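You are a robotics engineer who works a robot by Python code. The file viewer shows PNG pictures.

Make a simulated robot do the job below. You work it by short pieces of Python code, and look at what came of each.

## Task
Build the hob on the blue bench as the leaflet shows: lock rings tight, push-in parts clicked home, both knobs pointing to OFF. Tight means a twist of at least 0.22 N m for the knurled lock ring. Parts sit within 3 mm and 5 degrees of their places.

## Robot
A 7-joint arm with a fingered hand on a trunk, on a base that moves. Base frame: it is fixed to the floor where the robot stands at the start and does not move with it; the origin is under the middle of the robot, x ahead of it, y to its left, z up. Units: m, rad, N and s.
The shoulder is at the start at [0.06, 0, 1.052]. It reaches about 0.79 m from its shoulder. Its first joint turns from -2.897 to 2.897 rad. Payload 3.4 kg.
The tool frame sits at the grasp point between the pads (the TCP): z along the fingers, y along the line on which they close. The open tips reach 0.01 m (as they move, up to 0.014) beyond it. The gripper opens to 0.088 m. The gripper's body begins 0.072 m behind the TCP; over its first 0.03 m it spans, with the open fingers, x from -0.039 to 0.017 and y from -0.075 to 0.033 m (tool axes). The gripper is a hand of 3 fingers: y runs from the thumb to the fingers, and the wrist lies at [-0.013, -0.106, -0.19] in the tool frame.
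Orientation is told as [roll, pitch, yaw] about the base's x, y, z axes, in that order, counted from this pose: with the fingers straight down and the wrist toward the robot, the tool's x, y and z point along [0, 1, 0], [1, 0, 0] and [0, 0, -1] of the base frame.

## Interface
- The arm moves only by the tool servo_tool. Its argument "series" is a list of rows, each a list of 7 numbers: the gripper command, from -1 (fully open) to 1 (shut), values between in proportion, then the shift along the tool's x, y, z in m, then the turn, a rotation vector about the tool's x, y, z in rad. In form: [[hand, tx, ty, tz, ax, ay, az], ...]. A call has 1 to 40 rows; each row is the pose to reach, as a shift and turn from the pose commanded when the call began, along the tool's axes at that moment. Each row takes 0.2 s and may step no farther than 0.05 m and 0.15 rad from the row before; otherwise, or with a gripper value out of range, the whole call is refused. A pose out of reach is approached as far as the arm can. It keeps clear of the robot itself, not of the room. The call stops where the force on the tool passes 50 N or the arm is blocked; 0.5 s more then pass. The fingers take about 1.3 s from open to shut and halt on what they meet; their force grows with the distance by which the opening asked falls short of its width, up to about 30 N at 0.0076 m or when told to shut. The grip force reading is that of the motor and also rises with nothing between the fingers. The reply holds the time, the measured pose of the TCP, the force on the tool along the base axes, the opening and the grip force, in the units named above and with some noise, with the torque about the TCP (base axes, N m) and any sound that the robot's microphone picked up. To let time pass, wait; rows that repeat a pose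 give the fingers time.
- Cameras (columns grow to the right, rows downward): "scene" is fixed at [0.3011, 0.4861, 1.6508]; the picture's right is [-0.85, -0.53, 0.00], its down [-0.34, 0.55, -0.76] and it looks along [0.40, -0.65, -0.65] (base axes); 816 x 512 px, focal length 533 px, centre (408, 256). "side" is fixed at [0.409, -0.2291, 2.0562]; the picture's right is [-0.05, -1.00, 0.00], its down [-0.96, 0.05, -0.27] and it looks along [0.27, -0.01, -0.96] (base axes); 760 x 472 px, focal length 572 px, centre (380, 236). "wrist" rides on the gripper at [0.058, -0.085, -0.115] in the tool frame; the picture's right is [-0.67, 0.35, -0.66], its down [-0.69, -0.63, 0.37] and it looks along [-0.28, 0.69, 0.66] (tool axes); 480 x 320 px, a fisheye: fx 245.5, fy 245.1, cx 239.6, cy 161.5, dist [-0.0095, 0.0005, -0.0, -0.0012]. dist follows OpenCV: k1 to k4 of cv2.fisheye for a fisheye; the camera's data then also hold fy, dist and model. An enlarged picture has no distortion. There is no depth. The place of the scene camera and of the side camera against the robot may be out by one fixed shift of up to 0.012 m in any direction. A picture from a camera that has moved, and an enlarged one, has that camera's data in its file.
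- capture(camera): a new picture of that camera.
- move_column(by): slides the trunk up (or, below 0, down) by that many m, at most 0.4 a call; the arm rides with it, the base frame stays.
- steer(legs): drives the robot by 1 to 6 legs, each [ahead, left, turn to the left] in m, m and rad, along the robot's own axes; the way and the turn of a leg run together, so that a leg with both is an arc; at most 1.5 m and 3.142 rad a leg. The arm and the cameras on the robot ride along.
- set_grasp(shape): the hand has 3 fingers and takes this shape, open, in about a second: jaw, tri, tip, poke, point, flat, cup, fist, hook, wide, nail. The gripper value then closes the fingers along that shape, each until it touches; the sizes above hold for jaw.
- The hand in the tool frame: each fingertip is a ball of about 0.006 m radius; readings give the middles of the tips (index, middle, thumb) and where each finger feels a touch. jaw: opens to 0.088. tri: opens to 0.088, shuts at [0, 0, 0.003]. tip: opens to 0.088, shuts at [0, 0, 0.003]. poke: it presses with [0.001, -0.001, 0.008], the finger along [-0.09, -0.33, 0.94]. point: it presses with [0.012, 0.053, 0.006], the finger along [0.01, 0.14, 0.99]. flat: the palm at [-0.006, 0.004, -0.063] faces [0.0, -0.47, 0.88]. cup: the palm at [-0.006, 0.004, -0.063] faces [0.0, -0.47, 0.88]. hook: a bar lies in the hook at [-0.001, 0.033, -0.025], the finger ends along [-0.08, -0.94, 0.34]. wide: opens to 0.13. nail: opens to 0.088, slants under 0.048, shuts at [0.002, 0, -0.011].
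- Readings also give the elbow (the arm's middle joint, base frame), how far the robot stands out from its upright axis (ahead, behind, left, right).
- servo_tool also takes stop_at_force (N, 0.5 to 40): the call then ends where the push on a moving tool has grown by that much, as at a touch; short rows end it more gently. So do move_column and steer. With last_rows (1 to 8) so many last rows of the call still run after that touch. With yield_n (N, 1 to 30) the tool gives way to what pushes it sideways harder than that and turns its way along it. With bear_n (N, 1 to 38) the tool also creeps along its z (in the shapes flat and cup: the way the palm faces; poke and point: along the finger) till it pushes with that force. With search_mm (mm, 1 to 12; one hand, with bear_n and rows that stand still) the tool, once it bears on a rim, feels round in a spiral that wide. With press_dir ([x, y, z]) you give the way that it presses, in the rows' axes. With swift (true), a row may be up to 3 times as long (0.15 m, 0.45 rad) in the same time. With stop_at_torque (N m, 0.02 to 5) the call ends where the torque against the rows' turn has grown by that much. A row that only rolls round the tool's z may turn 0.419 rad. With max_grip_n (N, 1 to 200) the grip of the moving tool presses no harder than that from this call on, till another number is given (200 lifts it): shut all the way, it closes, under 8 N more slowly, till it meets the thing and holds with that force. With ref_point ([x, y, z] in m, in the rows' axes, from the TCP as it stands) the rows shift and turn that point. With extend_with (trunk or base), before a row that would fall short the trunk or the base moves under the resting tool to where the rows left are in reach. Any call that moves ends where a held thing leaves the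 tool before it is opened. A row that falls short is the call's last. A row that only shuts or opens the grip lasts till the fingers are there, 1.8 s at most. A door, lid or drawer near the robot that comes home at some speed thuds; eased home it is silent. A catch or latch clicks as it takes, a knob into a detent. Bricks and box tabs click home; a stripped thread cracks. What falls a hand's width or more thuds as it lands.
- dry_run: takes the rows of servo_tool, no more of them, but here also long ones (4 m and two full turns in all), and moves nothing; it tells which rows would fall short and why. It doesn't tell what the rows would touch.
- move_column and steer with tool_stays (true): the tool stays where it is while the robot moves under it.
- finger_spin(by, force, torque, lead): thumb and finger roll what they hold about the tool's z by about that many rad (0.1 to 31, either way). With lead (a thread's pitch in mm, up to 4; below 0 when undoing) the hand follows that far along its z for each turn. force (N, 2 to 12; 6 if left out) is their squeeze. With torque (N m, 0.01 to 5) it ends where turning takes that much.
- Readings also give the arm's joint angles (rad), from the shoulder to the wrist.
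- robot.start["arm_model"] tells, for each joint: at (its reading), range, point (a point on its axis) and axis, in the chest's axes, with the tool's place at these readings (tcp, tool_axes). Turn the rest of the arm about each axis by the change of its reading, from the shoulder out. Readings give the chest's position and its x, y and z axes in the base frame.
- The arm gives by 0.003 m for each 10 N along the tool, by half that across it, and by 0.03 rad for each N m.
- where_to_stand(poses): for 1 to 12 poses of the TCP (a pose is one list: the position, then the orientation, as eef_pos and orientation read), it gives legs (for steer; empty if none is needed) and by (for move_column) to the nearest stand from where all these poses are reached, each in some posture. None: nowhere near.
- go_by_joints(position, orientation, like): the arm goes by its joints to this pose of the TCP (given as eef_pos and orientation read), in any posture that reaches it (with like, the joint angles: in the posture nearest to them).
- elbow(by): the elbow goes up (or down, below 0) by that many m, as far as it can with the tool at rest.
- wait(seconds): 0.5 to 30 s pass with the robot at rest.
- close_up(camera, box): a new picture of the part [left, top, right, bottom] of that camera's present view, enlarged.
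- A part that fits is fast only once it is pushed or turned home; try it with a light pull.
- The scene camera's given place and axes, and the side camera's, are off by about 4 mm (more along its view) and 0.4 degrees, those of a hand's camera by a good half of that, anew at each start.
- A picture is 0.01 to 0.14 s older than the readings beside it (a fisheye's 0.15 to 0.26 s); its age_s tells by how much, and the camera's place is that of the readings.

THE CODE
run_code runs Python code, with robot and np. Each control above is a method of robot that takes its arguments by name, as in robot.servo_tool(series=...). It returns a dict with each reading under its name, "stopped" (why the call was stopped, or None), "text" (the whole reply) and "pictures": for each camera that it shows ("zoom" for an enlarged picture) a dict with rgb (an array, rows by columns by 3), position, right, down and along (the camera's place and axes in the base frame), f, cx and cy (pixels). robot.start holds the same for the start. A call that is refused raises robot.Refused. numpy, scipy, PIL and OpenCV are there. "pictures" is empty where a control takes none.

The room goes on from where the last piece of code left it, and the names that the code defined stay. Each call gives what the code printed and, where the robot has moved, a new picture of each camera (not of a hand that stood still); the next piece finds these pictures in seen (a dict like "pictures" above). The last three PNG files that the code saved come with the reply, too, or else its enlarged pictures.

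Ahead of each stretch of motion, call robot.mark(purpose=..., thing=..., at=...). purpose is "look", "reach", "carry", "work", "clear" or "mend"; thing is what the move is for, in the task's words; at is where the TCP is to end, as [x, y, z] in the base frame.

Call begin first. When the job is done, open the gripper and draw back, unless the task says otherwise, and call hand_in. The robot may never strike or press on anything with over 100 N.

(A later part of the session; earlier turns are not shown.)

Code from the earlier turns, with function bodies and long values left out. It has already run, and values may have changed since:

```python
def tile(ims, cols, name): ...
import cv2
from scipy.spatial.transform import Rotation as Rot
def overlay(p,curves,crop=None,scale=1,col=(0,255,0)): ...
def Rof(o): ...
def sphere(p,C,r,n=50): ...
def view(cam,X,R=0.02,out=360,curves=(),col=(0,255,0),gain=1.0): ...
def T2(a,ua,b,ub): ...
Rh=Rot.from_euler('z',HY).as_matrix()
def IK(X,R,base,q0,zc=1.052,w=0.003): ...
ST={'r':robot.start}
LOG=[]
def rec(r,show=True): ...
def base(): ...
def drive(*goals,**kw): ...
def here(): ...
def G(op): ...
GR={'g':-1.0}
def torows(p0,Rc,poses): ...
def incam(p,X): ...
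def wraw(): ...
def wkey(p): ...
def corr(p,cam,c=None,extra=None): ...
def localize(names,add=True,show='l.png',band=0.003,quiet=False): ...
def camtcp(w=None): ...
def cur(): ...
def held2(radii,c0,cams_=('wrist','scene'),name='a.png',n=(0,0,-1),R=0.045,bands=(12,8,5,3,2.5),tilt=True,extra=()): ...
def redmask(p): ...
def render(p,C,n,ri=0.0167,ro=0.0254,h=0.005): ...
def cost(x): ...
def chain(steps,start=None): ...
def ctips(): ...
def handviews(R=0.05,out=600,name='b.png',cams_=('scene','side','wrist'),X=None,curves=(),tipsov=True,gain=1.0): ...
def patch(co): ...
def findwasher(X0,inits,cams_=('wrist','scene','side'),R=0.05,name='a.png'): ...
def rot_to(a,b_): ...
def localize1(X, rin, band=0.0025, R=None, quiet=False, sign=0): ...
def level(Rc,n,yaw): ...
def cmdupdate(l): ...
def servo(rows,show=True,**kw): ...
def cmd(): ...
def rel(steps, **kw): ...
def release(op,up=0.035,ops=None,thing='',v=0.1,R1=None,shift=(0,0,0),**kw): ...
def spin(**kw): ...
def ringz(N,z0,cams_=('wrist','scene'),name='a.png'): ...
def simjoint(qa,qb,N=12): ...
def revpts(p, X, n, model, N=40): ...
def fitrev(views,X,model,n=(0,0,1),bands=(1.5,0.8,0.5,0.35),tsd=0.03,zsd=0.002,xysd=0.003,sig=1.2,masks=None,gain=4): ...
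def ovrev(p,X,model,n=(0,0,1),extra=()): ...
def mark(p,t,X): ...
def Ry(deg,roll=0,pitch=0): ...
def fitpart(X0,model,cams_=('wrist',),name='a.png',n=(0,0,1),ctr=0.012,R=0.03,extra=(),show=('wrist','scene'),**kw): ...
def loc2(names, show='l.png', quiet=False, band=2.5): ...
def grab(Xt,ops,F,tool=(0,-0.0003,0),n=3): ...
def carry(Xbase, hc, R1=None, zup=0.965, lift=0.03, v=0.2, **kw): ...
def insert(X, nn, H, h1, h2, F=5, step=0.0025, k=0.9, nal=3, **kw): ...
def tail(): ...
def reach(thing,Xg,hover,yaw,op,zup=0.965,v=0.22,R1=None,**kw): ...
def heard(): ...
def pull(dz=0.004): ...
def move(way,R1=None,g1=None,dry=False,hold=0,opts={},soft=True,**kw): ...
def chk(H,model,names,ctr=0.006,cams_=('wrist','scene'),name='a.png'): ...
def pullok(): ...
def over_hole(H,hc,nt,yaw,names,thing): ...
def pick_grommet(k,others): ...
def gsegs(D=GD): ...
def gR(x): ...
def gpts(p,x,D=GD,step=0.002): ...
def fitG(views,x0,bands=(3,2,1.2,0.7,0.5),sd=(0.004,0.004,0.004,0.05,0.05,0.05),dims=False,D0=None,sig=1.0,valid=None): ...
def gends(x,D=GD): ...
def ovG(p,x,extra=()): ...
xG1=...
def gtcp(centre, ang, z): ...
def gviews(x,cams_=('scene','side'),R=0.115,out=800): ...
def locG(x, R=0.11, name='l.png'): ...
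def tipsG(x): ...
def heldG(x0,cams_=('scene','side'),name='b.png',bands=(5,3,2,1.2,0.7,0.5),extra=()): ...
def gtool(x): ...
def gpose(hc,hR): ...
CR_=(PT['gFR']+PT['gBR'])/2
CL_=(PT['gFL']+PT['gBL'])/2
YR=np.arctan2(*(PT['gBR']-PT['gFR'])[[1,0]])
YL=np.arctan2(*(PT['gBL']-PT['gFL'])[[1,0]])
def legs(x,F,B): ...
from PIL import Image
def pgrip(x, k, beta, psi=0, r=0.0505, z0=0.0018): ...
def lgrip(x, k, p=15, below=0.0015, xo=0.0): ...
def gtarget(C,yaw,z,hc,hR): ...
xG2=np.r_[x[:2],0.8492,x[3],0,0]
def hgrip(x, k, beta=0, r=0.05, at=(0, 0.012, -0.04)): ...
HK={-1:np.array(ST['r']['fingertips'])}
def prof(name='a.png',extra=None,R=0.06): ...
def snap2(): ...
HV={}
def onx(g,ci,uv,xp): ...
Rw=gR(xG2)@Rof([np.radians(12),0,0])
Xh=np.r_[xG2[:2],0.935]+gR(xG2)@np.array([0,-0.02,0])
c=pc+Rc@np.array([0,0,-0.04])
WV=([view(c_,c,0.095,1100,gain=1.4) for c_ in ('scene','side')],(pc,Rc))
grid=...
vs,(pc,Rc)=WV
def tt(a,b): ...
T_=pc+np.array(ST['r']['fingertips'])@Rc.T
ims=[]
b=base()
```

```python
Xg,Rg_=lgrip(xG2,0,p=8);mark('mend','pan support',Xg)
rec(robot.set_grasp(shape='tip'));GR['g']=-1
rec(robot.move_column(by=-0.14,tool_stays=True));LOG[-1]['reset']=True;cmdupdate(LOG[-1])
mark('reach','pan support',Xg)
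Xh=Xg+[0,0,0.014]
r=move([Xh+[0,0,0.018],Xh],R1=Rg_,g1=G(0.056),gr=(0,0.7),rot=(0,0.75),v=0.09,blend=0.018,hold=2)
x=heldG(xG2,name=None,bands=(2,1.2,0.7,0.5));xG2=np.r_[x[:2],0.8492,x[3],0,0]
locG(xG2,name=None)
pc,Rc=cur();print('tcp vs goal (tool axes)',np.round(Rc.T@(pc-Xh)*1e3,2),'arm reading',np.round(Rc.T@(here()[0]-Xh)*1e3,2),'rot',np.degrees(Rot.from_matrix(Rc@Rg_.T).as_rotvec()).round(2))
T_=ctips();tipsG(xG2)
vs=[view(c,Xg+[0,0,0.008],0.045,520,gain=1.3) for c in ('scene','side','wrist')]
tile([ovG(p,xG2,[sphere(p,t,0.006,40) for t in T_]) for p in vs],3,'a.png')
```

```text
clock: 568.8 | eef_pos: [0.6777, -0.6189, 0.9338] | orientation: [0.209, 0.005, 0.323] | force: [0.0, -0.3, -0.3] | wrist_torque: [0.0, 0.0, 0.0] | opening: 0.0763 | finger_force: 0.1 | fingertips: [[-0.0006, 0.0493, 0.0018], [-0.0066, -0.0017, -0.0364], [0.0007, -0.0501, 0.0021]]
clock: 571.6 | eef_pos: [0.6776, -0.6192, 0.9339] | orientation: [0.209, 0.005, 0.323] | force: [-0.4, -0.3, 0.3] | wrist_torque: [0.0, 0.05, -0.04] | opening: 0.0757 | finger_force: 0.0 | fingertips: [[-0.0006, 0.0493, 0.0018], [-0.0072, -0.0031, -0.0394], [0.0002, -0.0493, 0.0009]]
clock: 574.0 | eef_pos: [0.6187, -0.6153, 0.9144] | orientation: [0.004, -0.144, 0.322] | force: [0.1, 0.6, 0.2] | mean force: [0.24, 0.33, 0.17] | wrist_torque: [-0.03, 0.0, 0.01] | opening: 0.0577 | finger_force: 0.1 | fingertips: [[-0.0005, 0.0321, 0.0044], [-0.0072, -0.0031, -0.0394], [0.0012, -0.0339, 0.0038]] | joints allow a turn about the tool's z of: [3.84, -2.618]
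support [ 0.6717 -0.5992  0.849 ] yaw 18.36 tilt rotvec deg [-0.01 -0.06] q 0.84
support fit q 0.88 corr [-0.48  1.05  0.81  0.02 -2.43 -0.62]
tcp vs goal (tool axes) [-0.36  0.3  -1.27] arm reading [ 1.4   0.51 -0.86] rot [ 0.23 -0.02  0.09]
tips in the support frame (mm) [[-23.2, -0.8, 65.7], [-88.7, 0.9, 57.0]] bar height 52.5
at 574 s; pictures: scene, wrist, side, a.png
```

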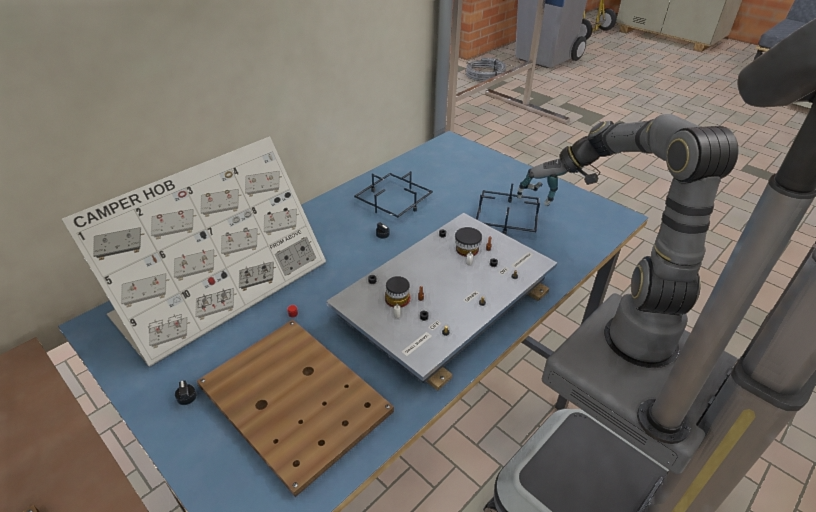

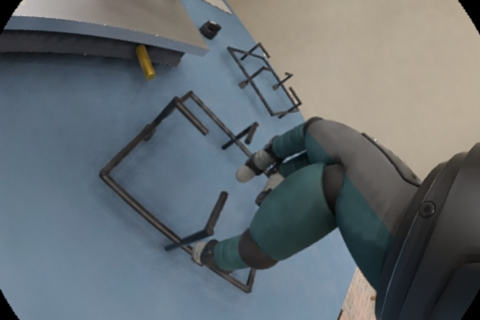

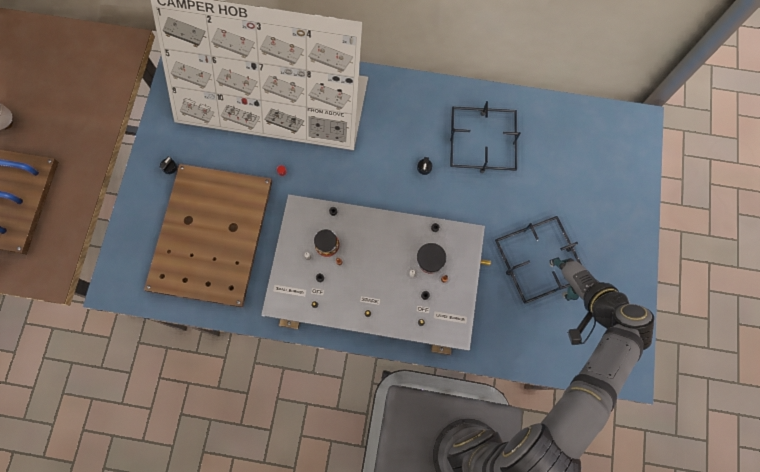

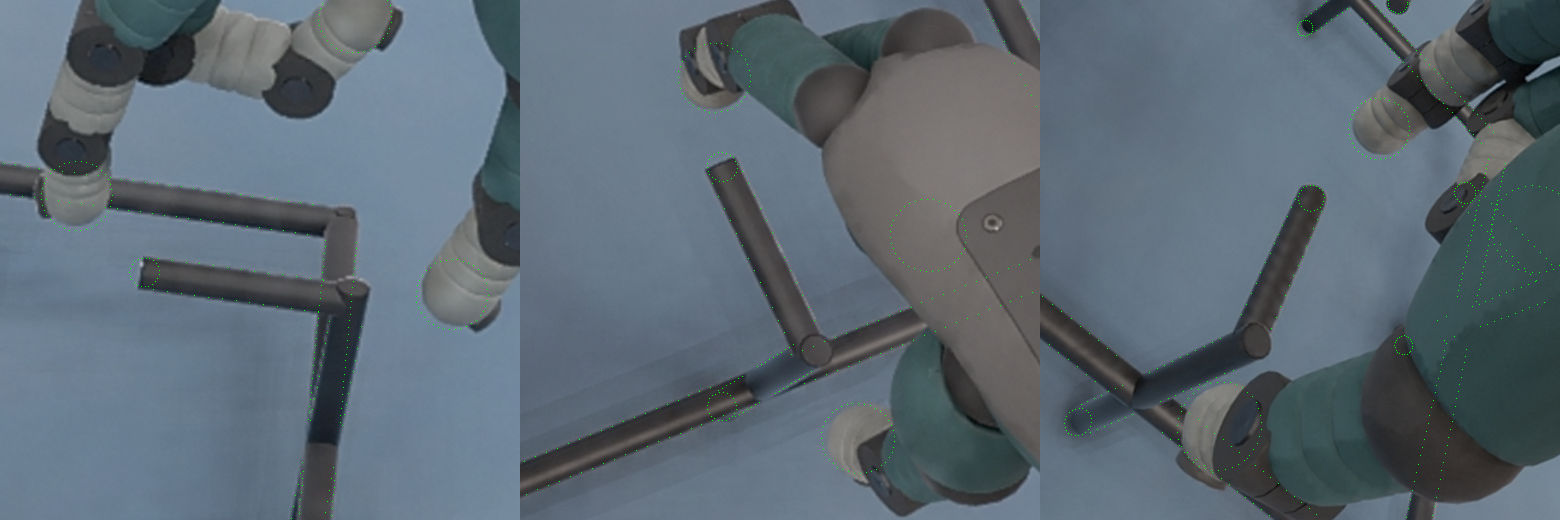

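```python
Xg,Rg_=lgrip(xG2,0,p=8,below=0.002,xo=0.0002);Xg=Xg+Rg_[:,1]*0.0007
pc,Rc=cur();d=Xg-pc;print(np.round(Rc.T@d*1e3,2))
r=rel([(d*[0.7,0.7,0.3],None),(d*[1,1,0.7],None),(d*[1,1,0.95],G(0.052)),(d,G(0.047)),(d,G(0.047)),(d,G(0.047))])
x=heldG(xG2,name=None,bands=(2,1.2,0.7,0.5));xG2=np.r_[x[:2],0.8492,x[3],0,0]
locG(xG2,name=None);T_=ctips();tipsG(xG2)
pc,Rc=cur();print('to go',np.round(Rc.T@(Xg-pc)*1e3,2),np.degrees(Rot.from_matrix(Rg_@Rc.T).as_rotvec()).round(2))
ims=[]
for t in (T_[0],T_[2]):
    for c in ('scene','side','wrist'):
        p=view(c,t,0.016,500,gain=1.3);tl=(t-xG2[:3])@gR(xG2);t0=xG2[:3]+gR(xG2)@(tl*[1,0,1])
        ims.append(ovG(p,xG2,[sphere(p,t0,0.006,60)]))
tile(ims,3,'a.png')
```

```text
[ 0.06 -1.59 15.63]
clock: 575.7 | eef_pos: [0.6189, -0.6164, 0.8993] | orientation: [0.004, -0.144, 0.322] | force: [1.3, 0.1, 0.9] | mean force: [0.06, 0.33, -0.25] | wrist_torque: [0.02, 0.01, 0.0] | opening: 0.049 | finger_force: 0.0 | fingertips: [[0.0004, 0.0297, 0.0044], [-0.007, -0.003, -0.0406], [0.0, -0.0305, 0.0031]] | joints allow a turn about the tool's z of: [0.873, -2.618]
support [ 0.6717 -0.5992  0.849 ] yaw 18.36 tilt rotvec deg [-0.01 -0.06] q 0.85
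support fit q 0.84 corr [-0.63 -0.68 -0.01  0.77 -2.46 -2.41]
tips in the support frame (mm) [[-24.7, 0.3, 49.1], [-84.5, -0.1, 41.9]] bar height 52.5
to go [-0.08 -0.2  -0.62] [-0.25  0.01 -0.07]
at 576 s; pictures: scene, wrist, side, a.png
```

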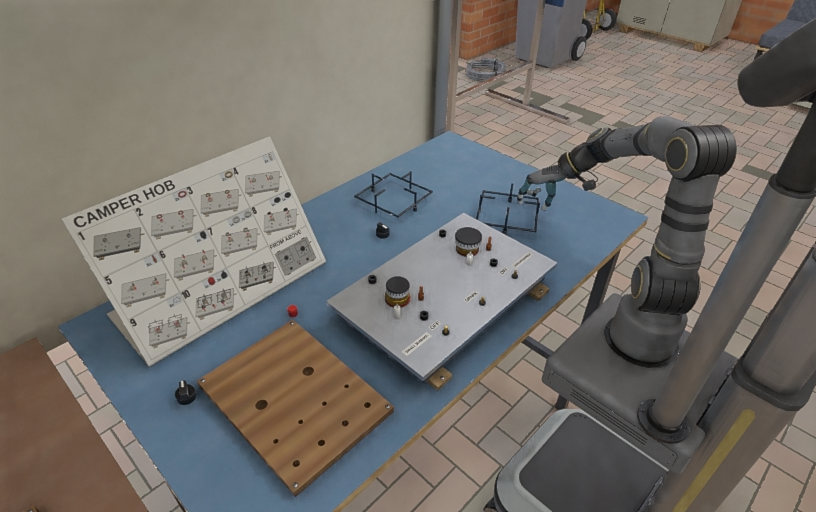

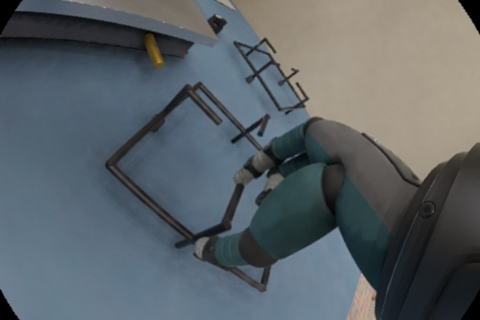

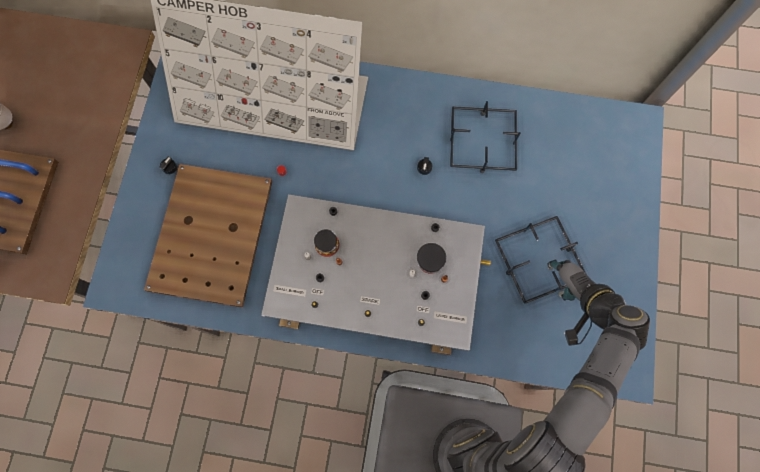

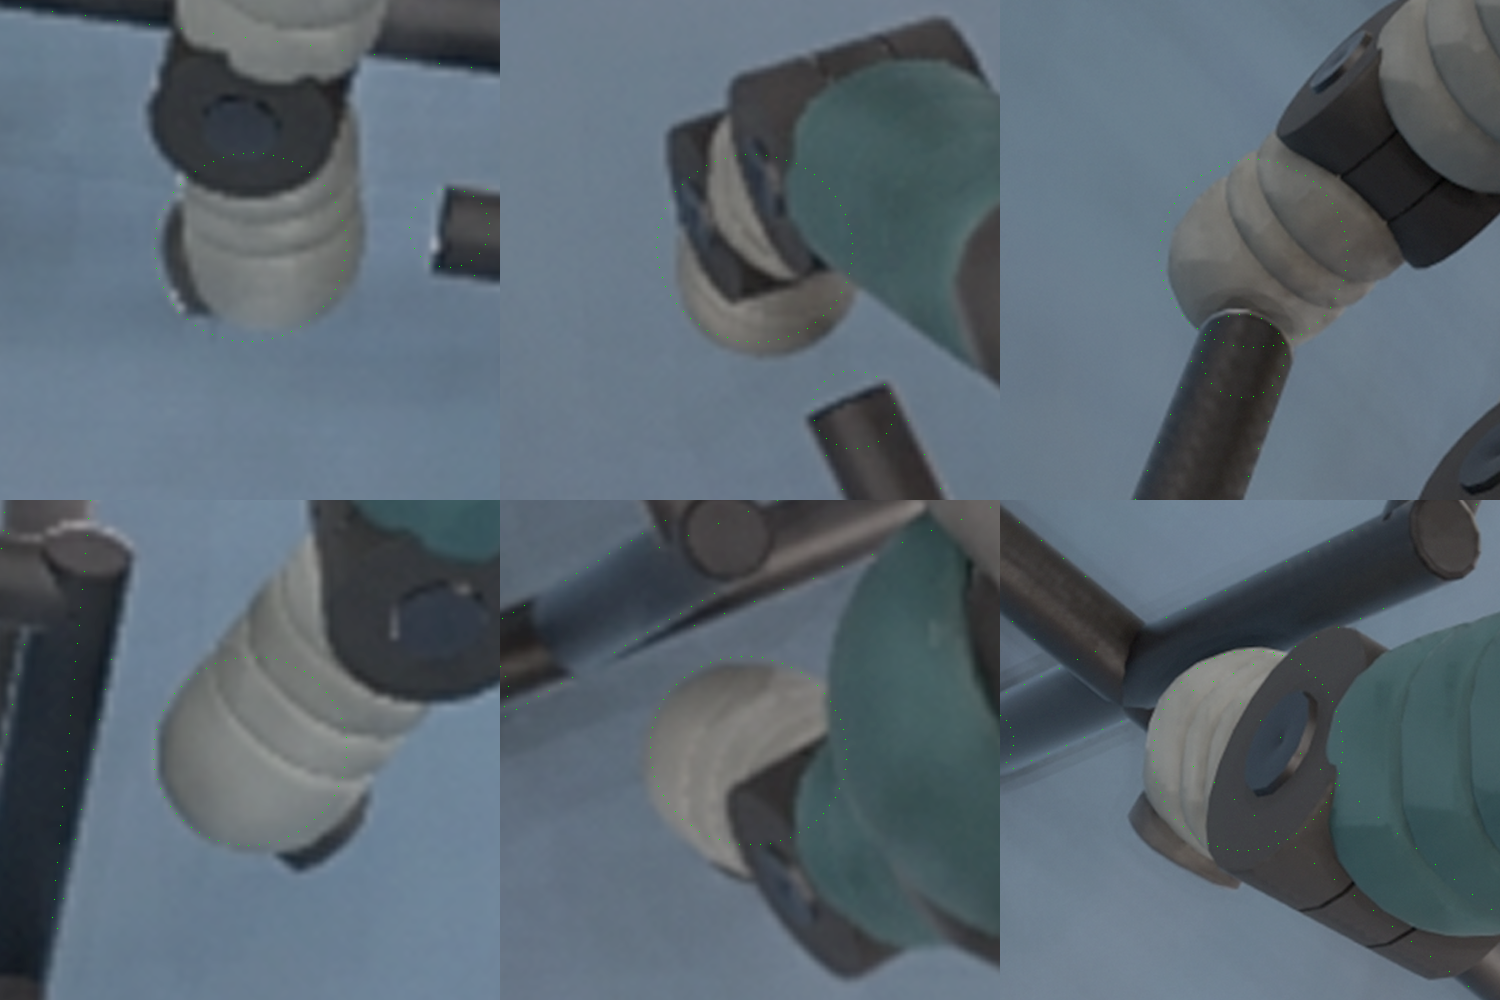

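```python
z=[0,0,0]
r=rel([(z,G(0.04)),(z,G(0.026)),(z,G(0.026))],max_grip_n=7.5)
if not r['stopped'] and r['finger_force']>5:
    Xp,Rp=lgrip(np.r_[CR_[:2],0.9096,YR,0,0],0,p=8);mark('carry','pan support',Xp)
    r=rel([([0,0,h],None) for h in (0,0,0.001,0.003,0.0055,0.008,0.0105,0.0125,0.0135,0.014,0.014)],max_grip_n=15)
x=heldG(xG2+[0,0,0.009,0,0,0]);locG(x,name=None);T_=ctips();tipsG(x)
ims=[]
for t in (T_[0],T_[2]):
    for c in ('scene','side','wrist'):
        p=view(c,t,0.016,500,gain=1.3);tl=(t-x[:3])@gR(x);t0=x[:3]+gR(x)@(tl*[1,0,1])
        ims.append(ovG(p,x,[sphere(p,t0,0.006,60)]))
tile(ims,3,'a.png')
```

```text
clock: 577.2 | eef_pos: [0.6198, -0.6172, 0.8981] | orientation: [0.004, -0.142, 0.32] | force: [-1.1, 0.6, 0.0] | mean force: [-0.18, 0.09, 0.03] | wrist_torque: [-0.02, 0.07, -0.03] | opening: 0.0349 | finger_force: 7.2 | fingertips: [[0.0002, 0.0234, 0.0026], [-0.0068, -0.0033, -0.0452], [0.0, -0.0237, 0.002]] | touch: [[-0.0002, 0.0187, 0.0014], -, [-0.0011, -0.02, 0.0032]] | joints allow a turn about the tool's z of: [0.873, -2.618]
clock: 578.4 | eef_pos: [0.6202, -0.6156, 0.8992] | orientation: [0.004, -0.144, 0.32] | force: [-0.6, -0.3, 0.1] | wrist_torque: [0.01, -0.03, -0.05] | opening: 0.0248 | finger_force: 0.1 | fingertips: [[0.0001, 0.0198, 0.0031], [-0.0073, -0.0033, -0.0417], [-0.0003, -0.0198, 0.0018]] | joints allow a turn about the tool's z of: [0.873, -2.618] | stopped in row 4: the held thing left the tool; the commanded pose is now the measured one
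support [ 0.6768 -0.6083  0.8491] yaw 24.45 tilt rotvec deg [-0.02 -0.05] q 0.82
support fit q 0.86 corr [-1.01 -0.7  -0.25  0.93 -2.42 -3.1 ]
tips in the support frame (mm) [[-35.6, 14.9, 49.1], [-74.9, 18.6, 44.8]] bar height 52.5
at 578 s; pictures: scene, wrist, side, b.png, a.png
```

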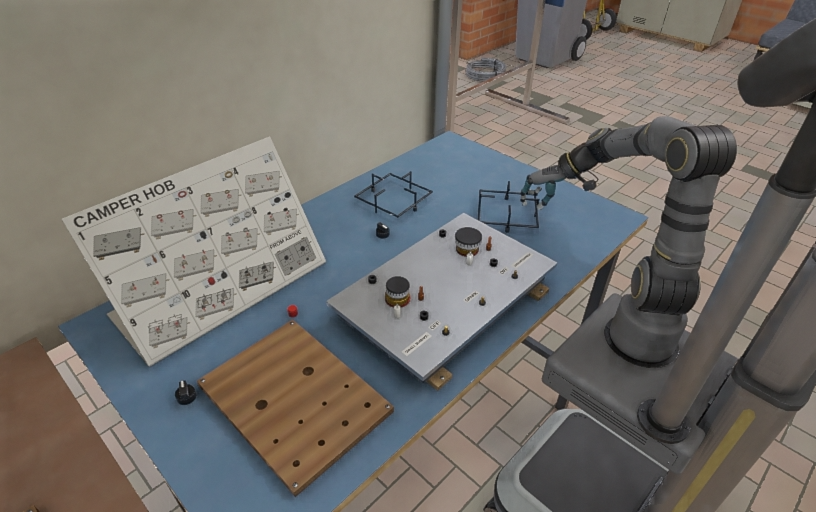

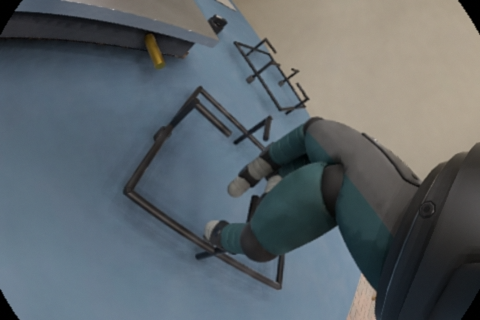

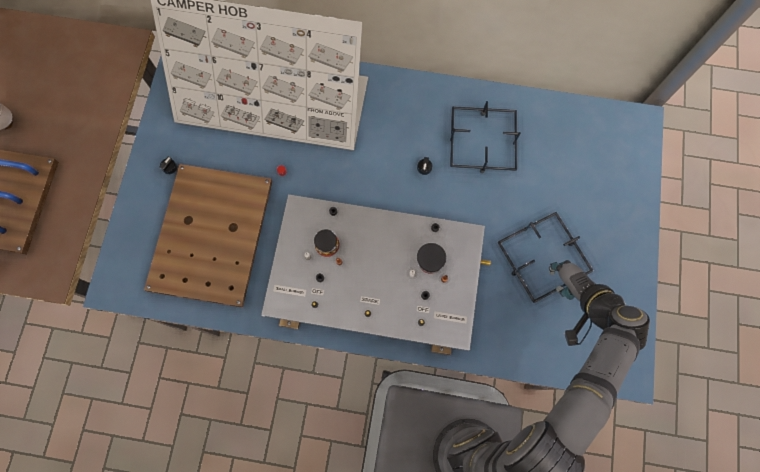

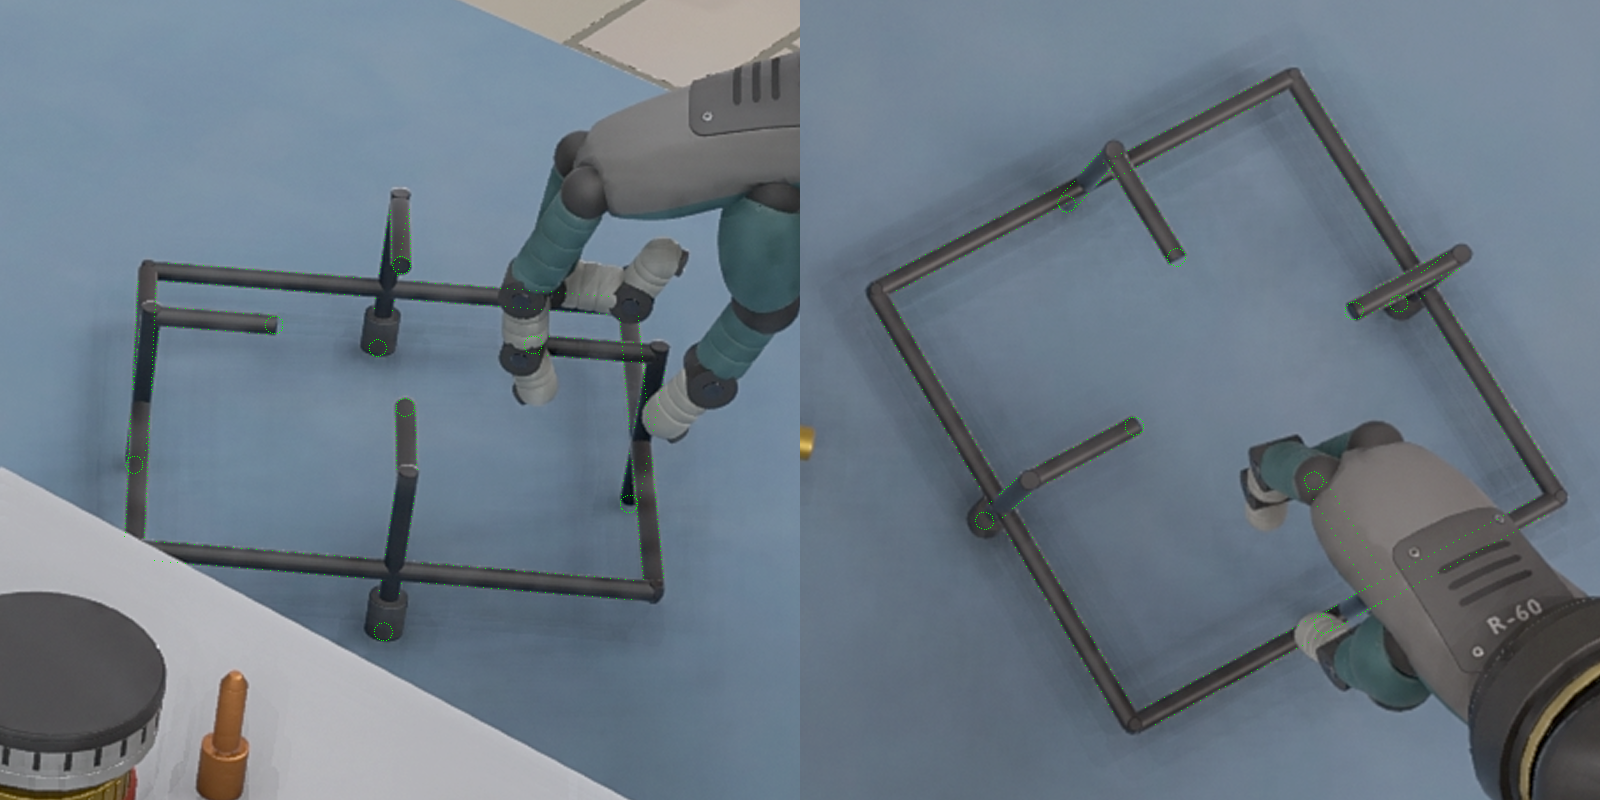

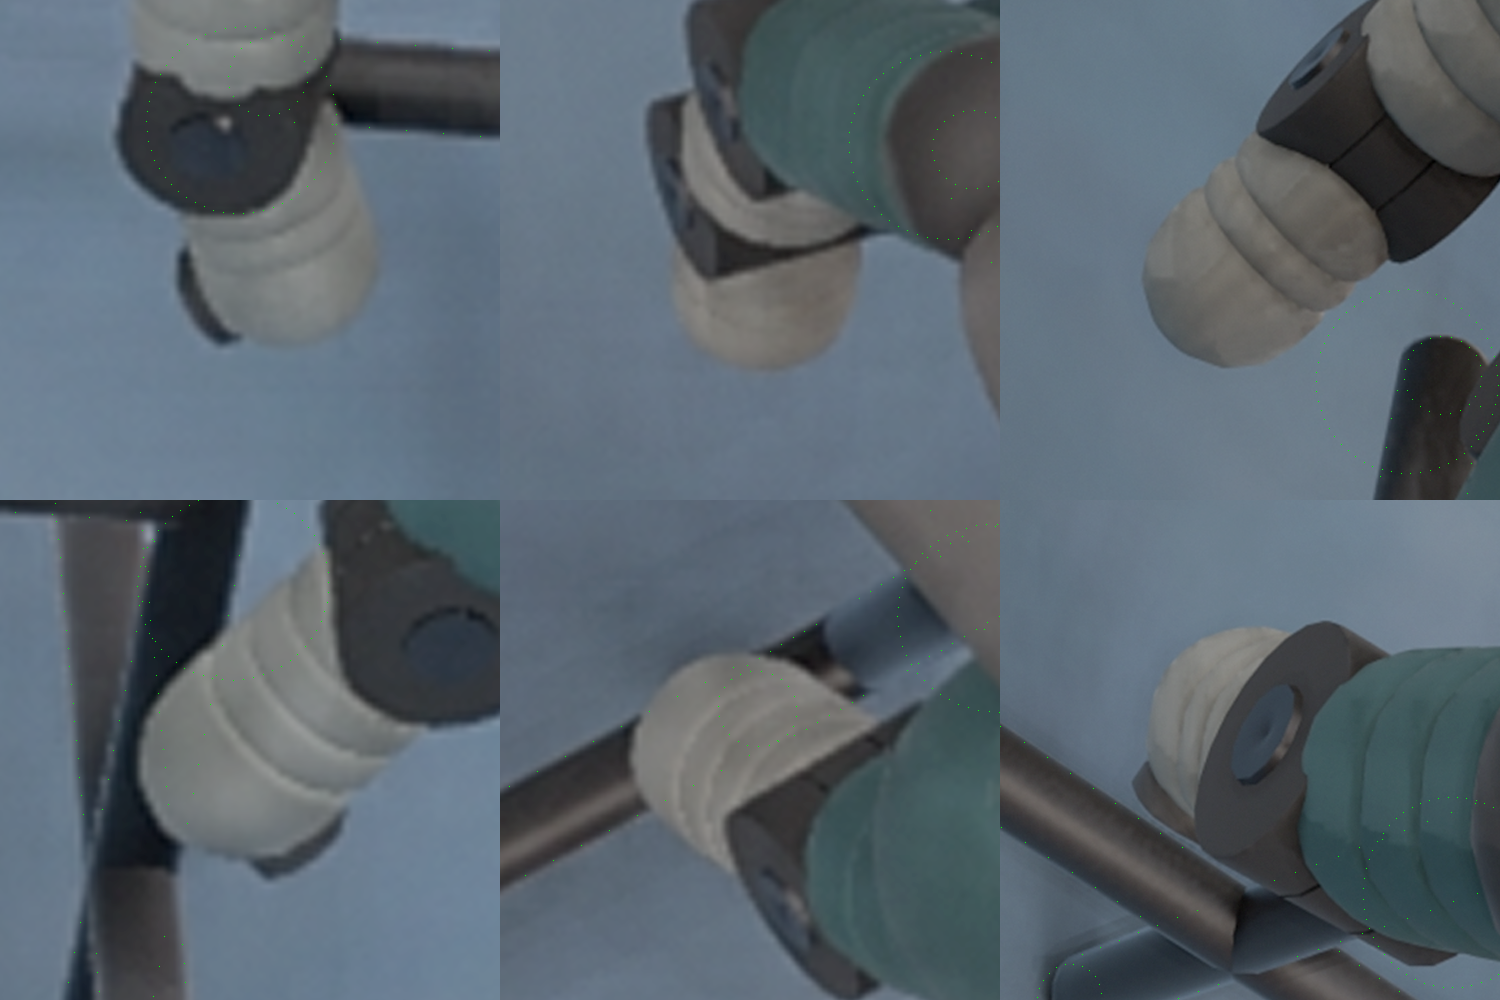

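```python
xG2=np.r_[x[:2],0.8492,x[3],0,0];print(xG2,Rh.T@xG2[:3])
pc,Rc=HV[1.0][1];c=pc+Rc@np.array([0.005,0.015,-0.045])
vv=[view(c_,c,0.04,760,gain=1.6) for c_ in ('scene','side')]
def tt(a,b):
    X,e=T2(vv[0],a,vv[1],b);return np.round(Rc.T@(X-pc)*1e3,1),np.round(e,2)
for n,a,b in [('tMCP',(462,357),(270,478)),('tIPface',(212,505),(52,350)),('tIPmid',(250,545),(78,392)),('tCMC',(735,85),(585,555)),('iMCP',(265,232),(335,228)),('mMCP',(248,152),(470,150)),('tprox mid',(350,455),(150,425))]:
    print(n,*tt(a,b))
print({k:(v*1e3).round(1).tolist() for k,v in HK.items()})
Image.fromarray(np.hstack([cv2.resize(HV[g][0][0]['rgb'],(530,530)) for g in (-1,0.0,1.0)])).save('a.png')
```

```text
[ 0.6768 -0.6083  0.8492  0.4267  0.      0.    ] [ 0.7908 -0.4503  0.8492]
tMCP [ 26.    3.1 -59.5] 0.29
tIPface [ 36.5  29.  -50.9] 0.25
tIPmid [ 34.   26.3 -44.2] 0.28
tCMC [  8.3 -25.1 -78.2] 0.78
iMCP [  8.6  23.8 -66.3] 0.06
mMCP [ -8.5  27.  -66. ] 0.28
tprox mid [ 32.2  15.5 -53.1] 0.88
{-1: [[6.4, 28.8, -12.9], [-8.4, 33.1, -8.0], [40.7, 40.5, -35.3]], 0.0: [[5.7, 8.6, -28.1], [-8.6, 10.4, -23.6], [38.8, 42.1, -35.6]], 1.0: [[6.2, 2.7, -46.9], [-10.1, 2.4, -43.9], [36.0, 42.8, -35.6]]}
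at 578 s; pictures: a.png
```

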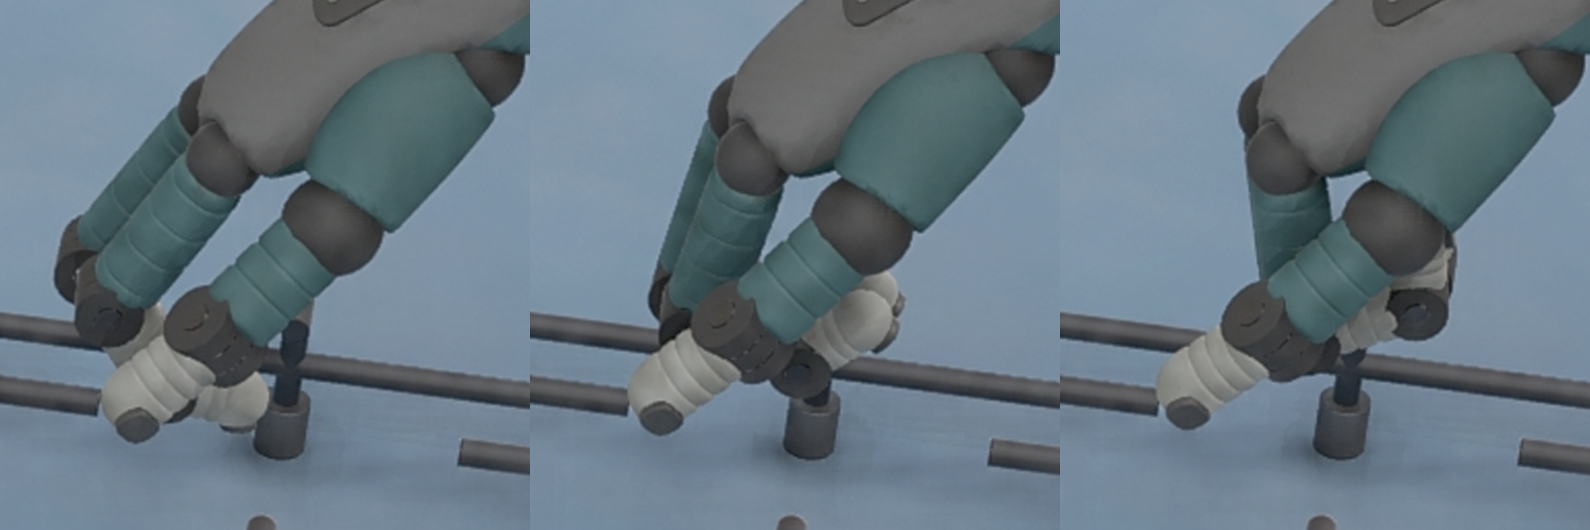

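```python
b=base();q=np.array(ST['r']['joint angles'])
for x_,p in ((xG2,17),(np.r_[0.63,-0.56,0.86,YR,0,0],19),(np.r_[0.63,-0.56,0.965,YR,0,0],19),(np.r_[0.65,-0.45,0.965,YR,0,0],19),(np.r_[CR_[:2],0.965,YR,0,0],19),(np.r_[CR_[:2],0.9096,YR,0,0],19)):
    X,R=lgrip(x_,0,p);q,e1,e2=IK(X,R,b,q,zc=0.95);print('   ',np.round(X,3),np.round(q,2).tolist(),round(e1*1e3,1),round(e2,3))
    p0,Rc=cmd();print('      ',robot.dry_run(series=torows(p0,Rc,[(X,R,0.0)]))['text'][:260].replace('\n',' | '))
```

```text
[ 0.626 -0.632  0.895] [1.02, 0.19, 0.32, 2.02, 1.07, 1.03, -1.99] 0.0 0.0
       every row is in reach | fingertips at the last pose, as now bent (base frame): [[0.643, -0.624, 0.898], [0.615, -0.645, 0.934], [0.609, -0.64, 0.887]]
    [ 0.575 -0.548  0.905] [-0.37, -0.62, -0.66, 2.57, -0.24, 0.24, -0.17] 17.1 0.093
       would fall short: row 1 (row 1: joint 4 at its end (1 is at the shoulder); short by 0.02 m and 0.14 rad; the last pose is in reach with the trunk moved by -0.25 m; with extend_with the robot looks for a place from which the rows are in reach) | fingertips at the
    [ 0.575 -0.548  1.01 ] [-0.23, -0.81, -0.4, 2.44, -0.25, 0.49, -0.05] 0.0 0.0
       every row is in reach | fingertips at the last pose, as now bent (base frame): [[0.594, -0.552, 1.013], [0.558, -0.552, 1.049], [0.557, -0.544, 1.002]]
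    [ 0.595 -0.438  1.01 ] [-0.09, -0.78, 0.11, 2.47, -0.21, 0.49, 0.35] 0.0 0.0
       every row is in reach | fingertips at the last pose, as now bent (base frame): [[0.614, -0.442, 1.013], [0.578, -0.442, 1.049], [0.577, -0.434, 1.001]]
    [ 0.614 -0.346  1.01 ] [0.06, -0.7, 0.55, 2.35, -0.19, 0.54, 0.66] 0.0 0.0
       every row is in reach | fingertips at the last pose, as now bent (base frame): [[0.632, -0.35, 1.013], [0.596, -0.349, 1.048], [0.596, -0.342, 1.001]]
    [ 0.614 -0.346  0.955] [0.15, -0.7, 0.69, 2.5, -0.2, 0.36, 0.76] 0.0 0.0
       would fall short: row 1 (row 1: joint 4 at its end (1 is at the shoulder); short by 0.08 m and 0.157 rad; another posture of the arm reaches the last pose; with extend_with the robot looks for a place from which the rows are in reach) | fingertips at the last po
at 578 s; pictures: scene, wrist, side
```

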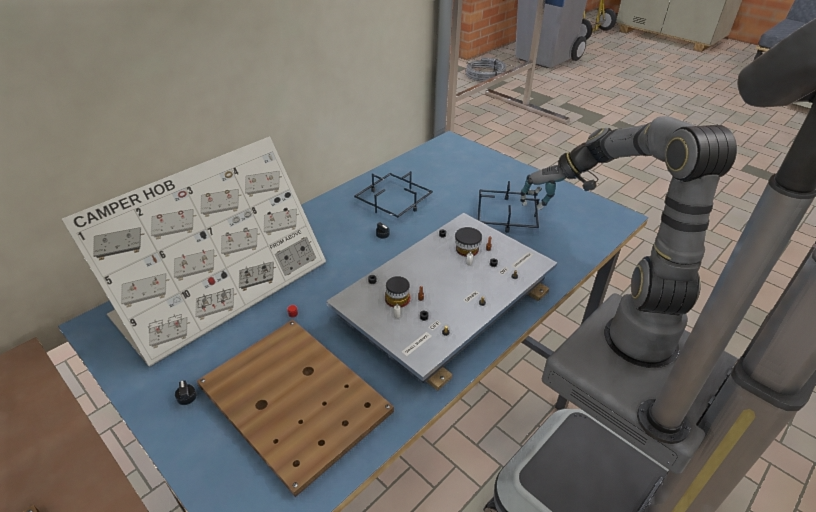

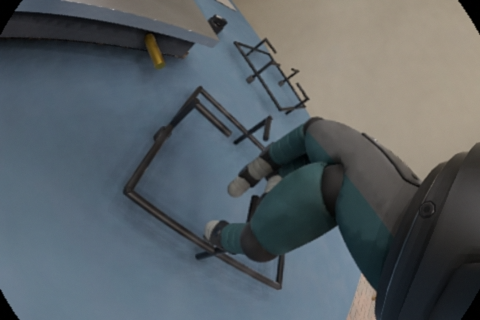

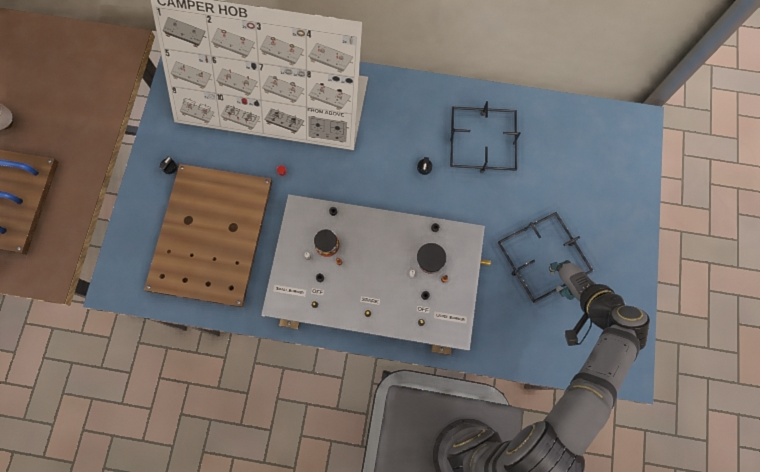

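```python
PL=17
Xg,Rg_=lgrip(xG2,0,p=PL,below=0.0015,xo=0.0007);mark('mend','pan support',Xg)
p0,Rc=cmd();Xh=Xg+[0,0,0.024]
r=move([p0+[0,0,0.024],Xh],R1=Rg_,g1=G(0.056),gr=(0,0.5),rot=(0.3,1),v=0.06,blend=0.012)
r=drive((0.2225,-0.355),tool_stays=True);LOG[-1]['reset']=True;cmdupdate(LOG[-1])
x=heldG(xG2,name=None,bands=(2,1.2,0.7,0.5));xG2=np.r_[x[:2],0.8492,x[3],0,0]
locG(xG2,name=None);tipsG(xG2)
pc,Rc=cur();print('to go',np.round(Rc.T@(Xg-pc)*1e3,2),np.degrees(Rot.from_matrix(Rg_@Rc.T).as_rotvec()).round(2));print(ST['r']['joint angles'])
p0,Rc=cmd();seq=[lgrip(x_,0,p) for x_,p in ((xG2,17),(np.r_[0.63,-0.56,0.86,YR,0,0],19),(np.r_[0.63,-0.56,0.965,YR,0,0],19),(np.r_[0.65,-0.45,0.965,YR,0,0],19),(np.r_[CR_[:2],0.965,YR,0,0],19),(np.r_[CR_[:2],0.9096,YR,0,0],19))]
print(robot.dry_run(series=torows(p0,Rc,[(X,R,0.0) for X,R in seq]))['text'][:400])
```

```text
clock: 580.1 | eef_pos: [0.6245, -0.6343, 0.9191] | orientation: [-0.002, -0.292, 0.425] | force: [0.4, -0.9, -0.3] | wrist_torque: [-0.01, 0.0, 0.02] | opening: 0.0548 | finger_force: 0.2 | fingertips: [[0.0, 0.0331, 0.0042], [-0.007, -0.0025, -0.0402], [-0.0006, -0.0353, 0.0016]] | joints allow a turn about the tool's z of: [1.047, -2.443]
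clock: 582.3 | eef_pos: [0.6271, -0.6334, 0.9179] | orientation: [-0.003, -0.289, 0.43] | force: [-0.5, -0.3, 0.0] | wrist_torque: [-0.01, 0.02, 0.0] | opening: 0.0548 | finger_force: 0.0 | fingertips: [[0.0, 0.0331, 0.0042], [-0.007, -0.0025, -0.0402], [-0.0006, -0.0353, 0.0016]]
base uv [ 0.2245 -0.3523] heading off -0.0014752754617412545
support [ 0.6768 -0.6083  0.8491] yaw 24.44 tilt rotvec deg [-0.01 -0.06] q 0.82
support fit q 0.84 corr [-1.06  0.8  -0.96  0.28 -1.75 -2.95]
tips in the support frame (mm) [[-23.1, -1.1, 74.8], [-89.4, -1.9, 57.8]] bar height 52.5
to go [ 0.57 -6.78 22.27] [ 0.33 -0.36 -0.16]
[0.862, 0.393, 0.325, 1.662, 0.951, 0.974, -1.742]
every row is in reach
fingertips at the last pose, as now bent (base frame): [[0.646, -0.352, 0.963], [0.597, -0.348, 0.993], [0.582, -0.338, 0.943]]
at 582 s; pictures: scene, wrist, side, 2695_zoom.png, 2697_zoom.png, 2699_zoom.png
```

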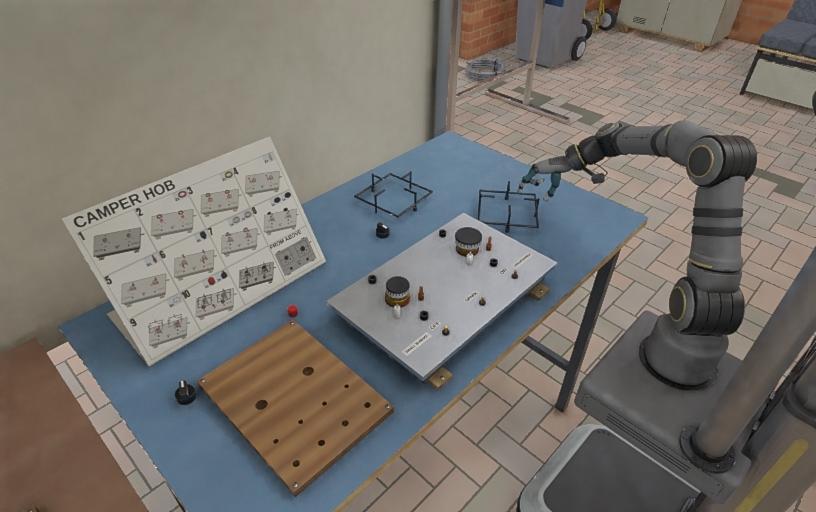

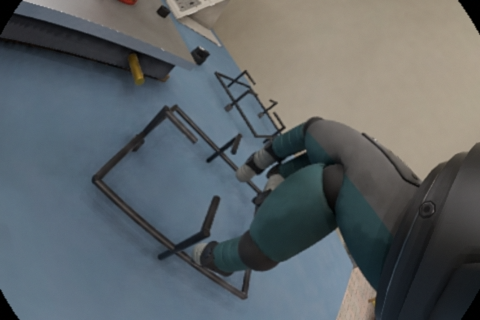

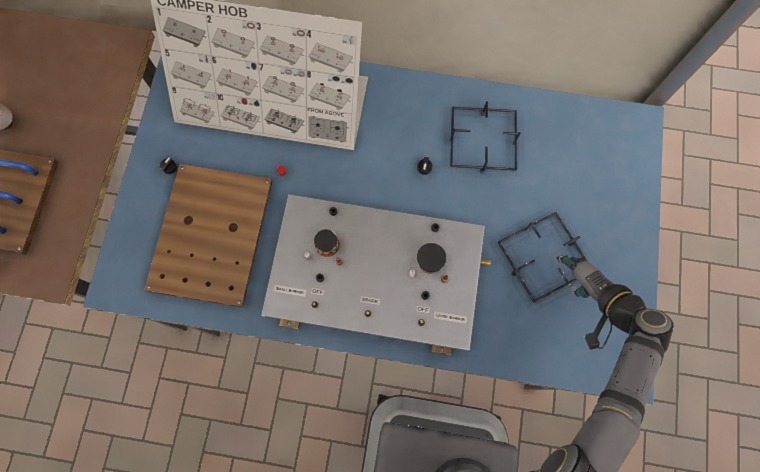

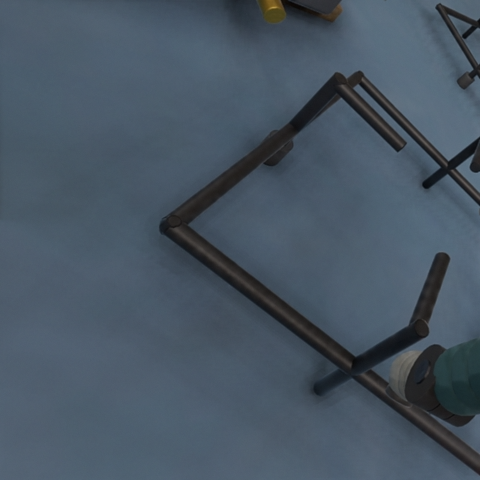

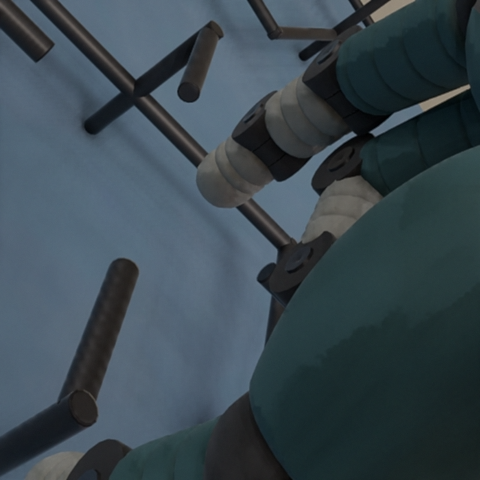

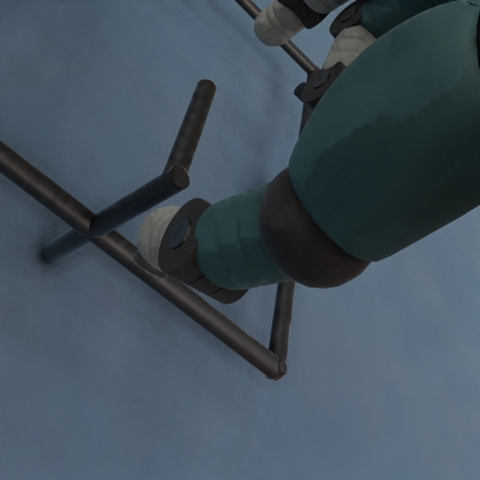

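```python
Xg,Rg_=lgrip(xG2,0,p=PL,below=0.0015,xo=0.0007);Xg=Xg+Rg_[:,1]*0.0005
mark('reach','pan support',Xg)
pc,Rc=cur();d=Xg-pc
r=rel([(d*[0.6,0.6,0.2],None),(d*[1,1,0.55],None),(d*[1,1,0.85],None),(d*[1,1,0.97],G(0.053)),(d,G(0.048)),(d,G(0.048)),(d,G(0.048))])
def tipcheck(x,name='a.png'):
    locG(x,name=None);T_=ctips();tipsG(x);ims=[]
    for t in (T_[0],T_[2]):
        for c in ('scene','side','wrist'):
            p=view(c,t,0.016,500,gain=1.3);pc,Rc=cur();nx=min([gR(x)[:,0],gR(x)[:,1]],key=lambda a:abs(a@Rc[:,1]));t0=t-nx*((t-x[:3])@nx)
            ims.append(ovG(p,x,[sphere(p,t0,0.006,60)]))
    tile(ims,3,name)
x=heldG(xG2,name=None,bands=(2,1.2,0.7,0.5));xG2=np.r_[x[:2],0.8492,x[3],0,0];tipcheck(xG2)
pc,Rc=cur();print('to go',np.round(Rc.T@(Xg-pc)*1e3,2),np.degrees(Rot.from_matrix(Rg_@Rc.T).as_rotvec()).round(2))
```

```text
clock: 584.4 | eef_pos: [0.6262, -0.6316, 0.8971] | orientation: [-0.003, -0.291, 0.43] | force: [0.3, -0.3, 0.1] | mean force: [0.09, -0.18, -0.09] | wrist_torque: [0.04, 0.01, -0.04] | opening: 0.0476 | finger_force: 0.1 | fingertips: [[0.0003, 0.03, 0.0047], [-0.0075, -0.0033, -0.0384], [0.0, -0.0298, 0.0017]] | joints allow a turn about the tool's z of: [0.873, -1.571]
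support [ 0.6768 -0.6083  0.8491] yaw 24.44 tilt rotvec deg [-0.02 -0.05] q 0.82
support fit q 0.84 corr [ 0.37 -0.24  0.59 -0.88 -1.82 -1.2 ]
tips in the support frame (mm) [[-25.5, -0.4, 51.4], [-83.7, -0.9, 37.3]] bar height 52.5
to go [ 0.08 -0.36  1.06] [ 0.34 -0.33 -0.14]
at 584 s; pictures: scene, wrist, side, a.png
```

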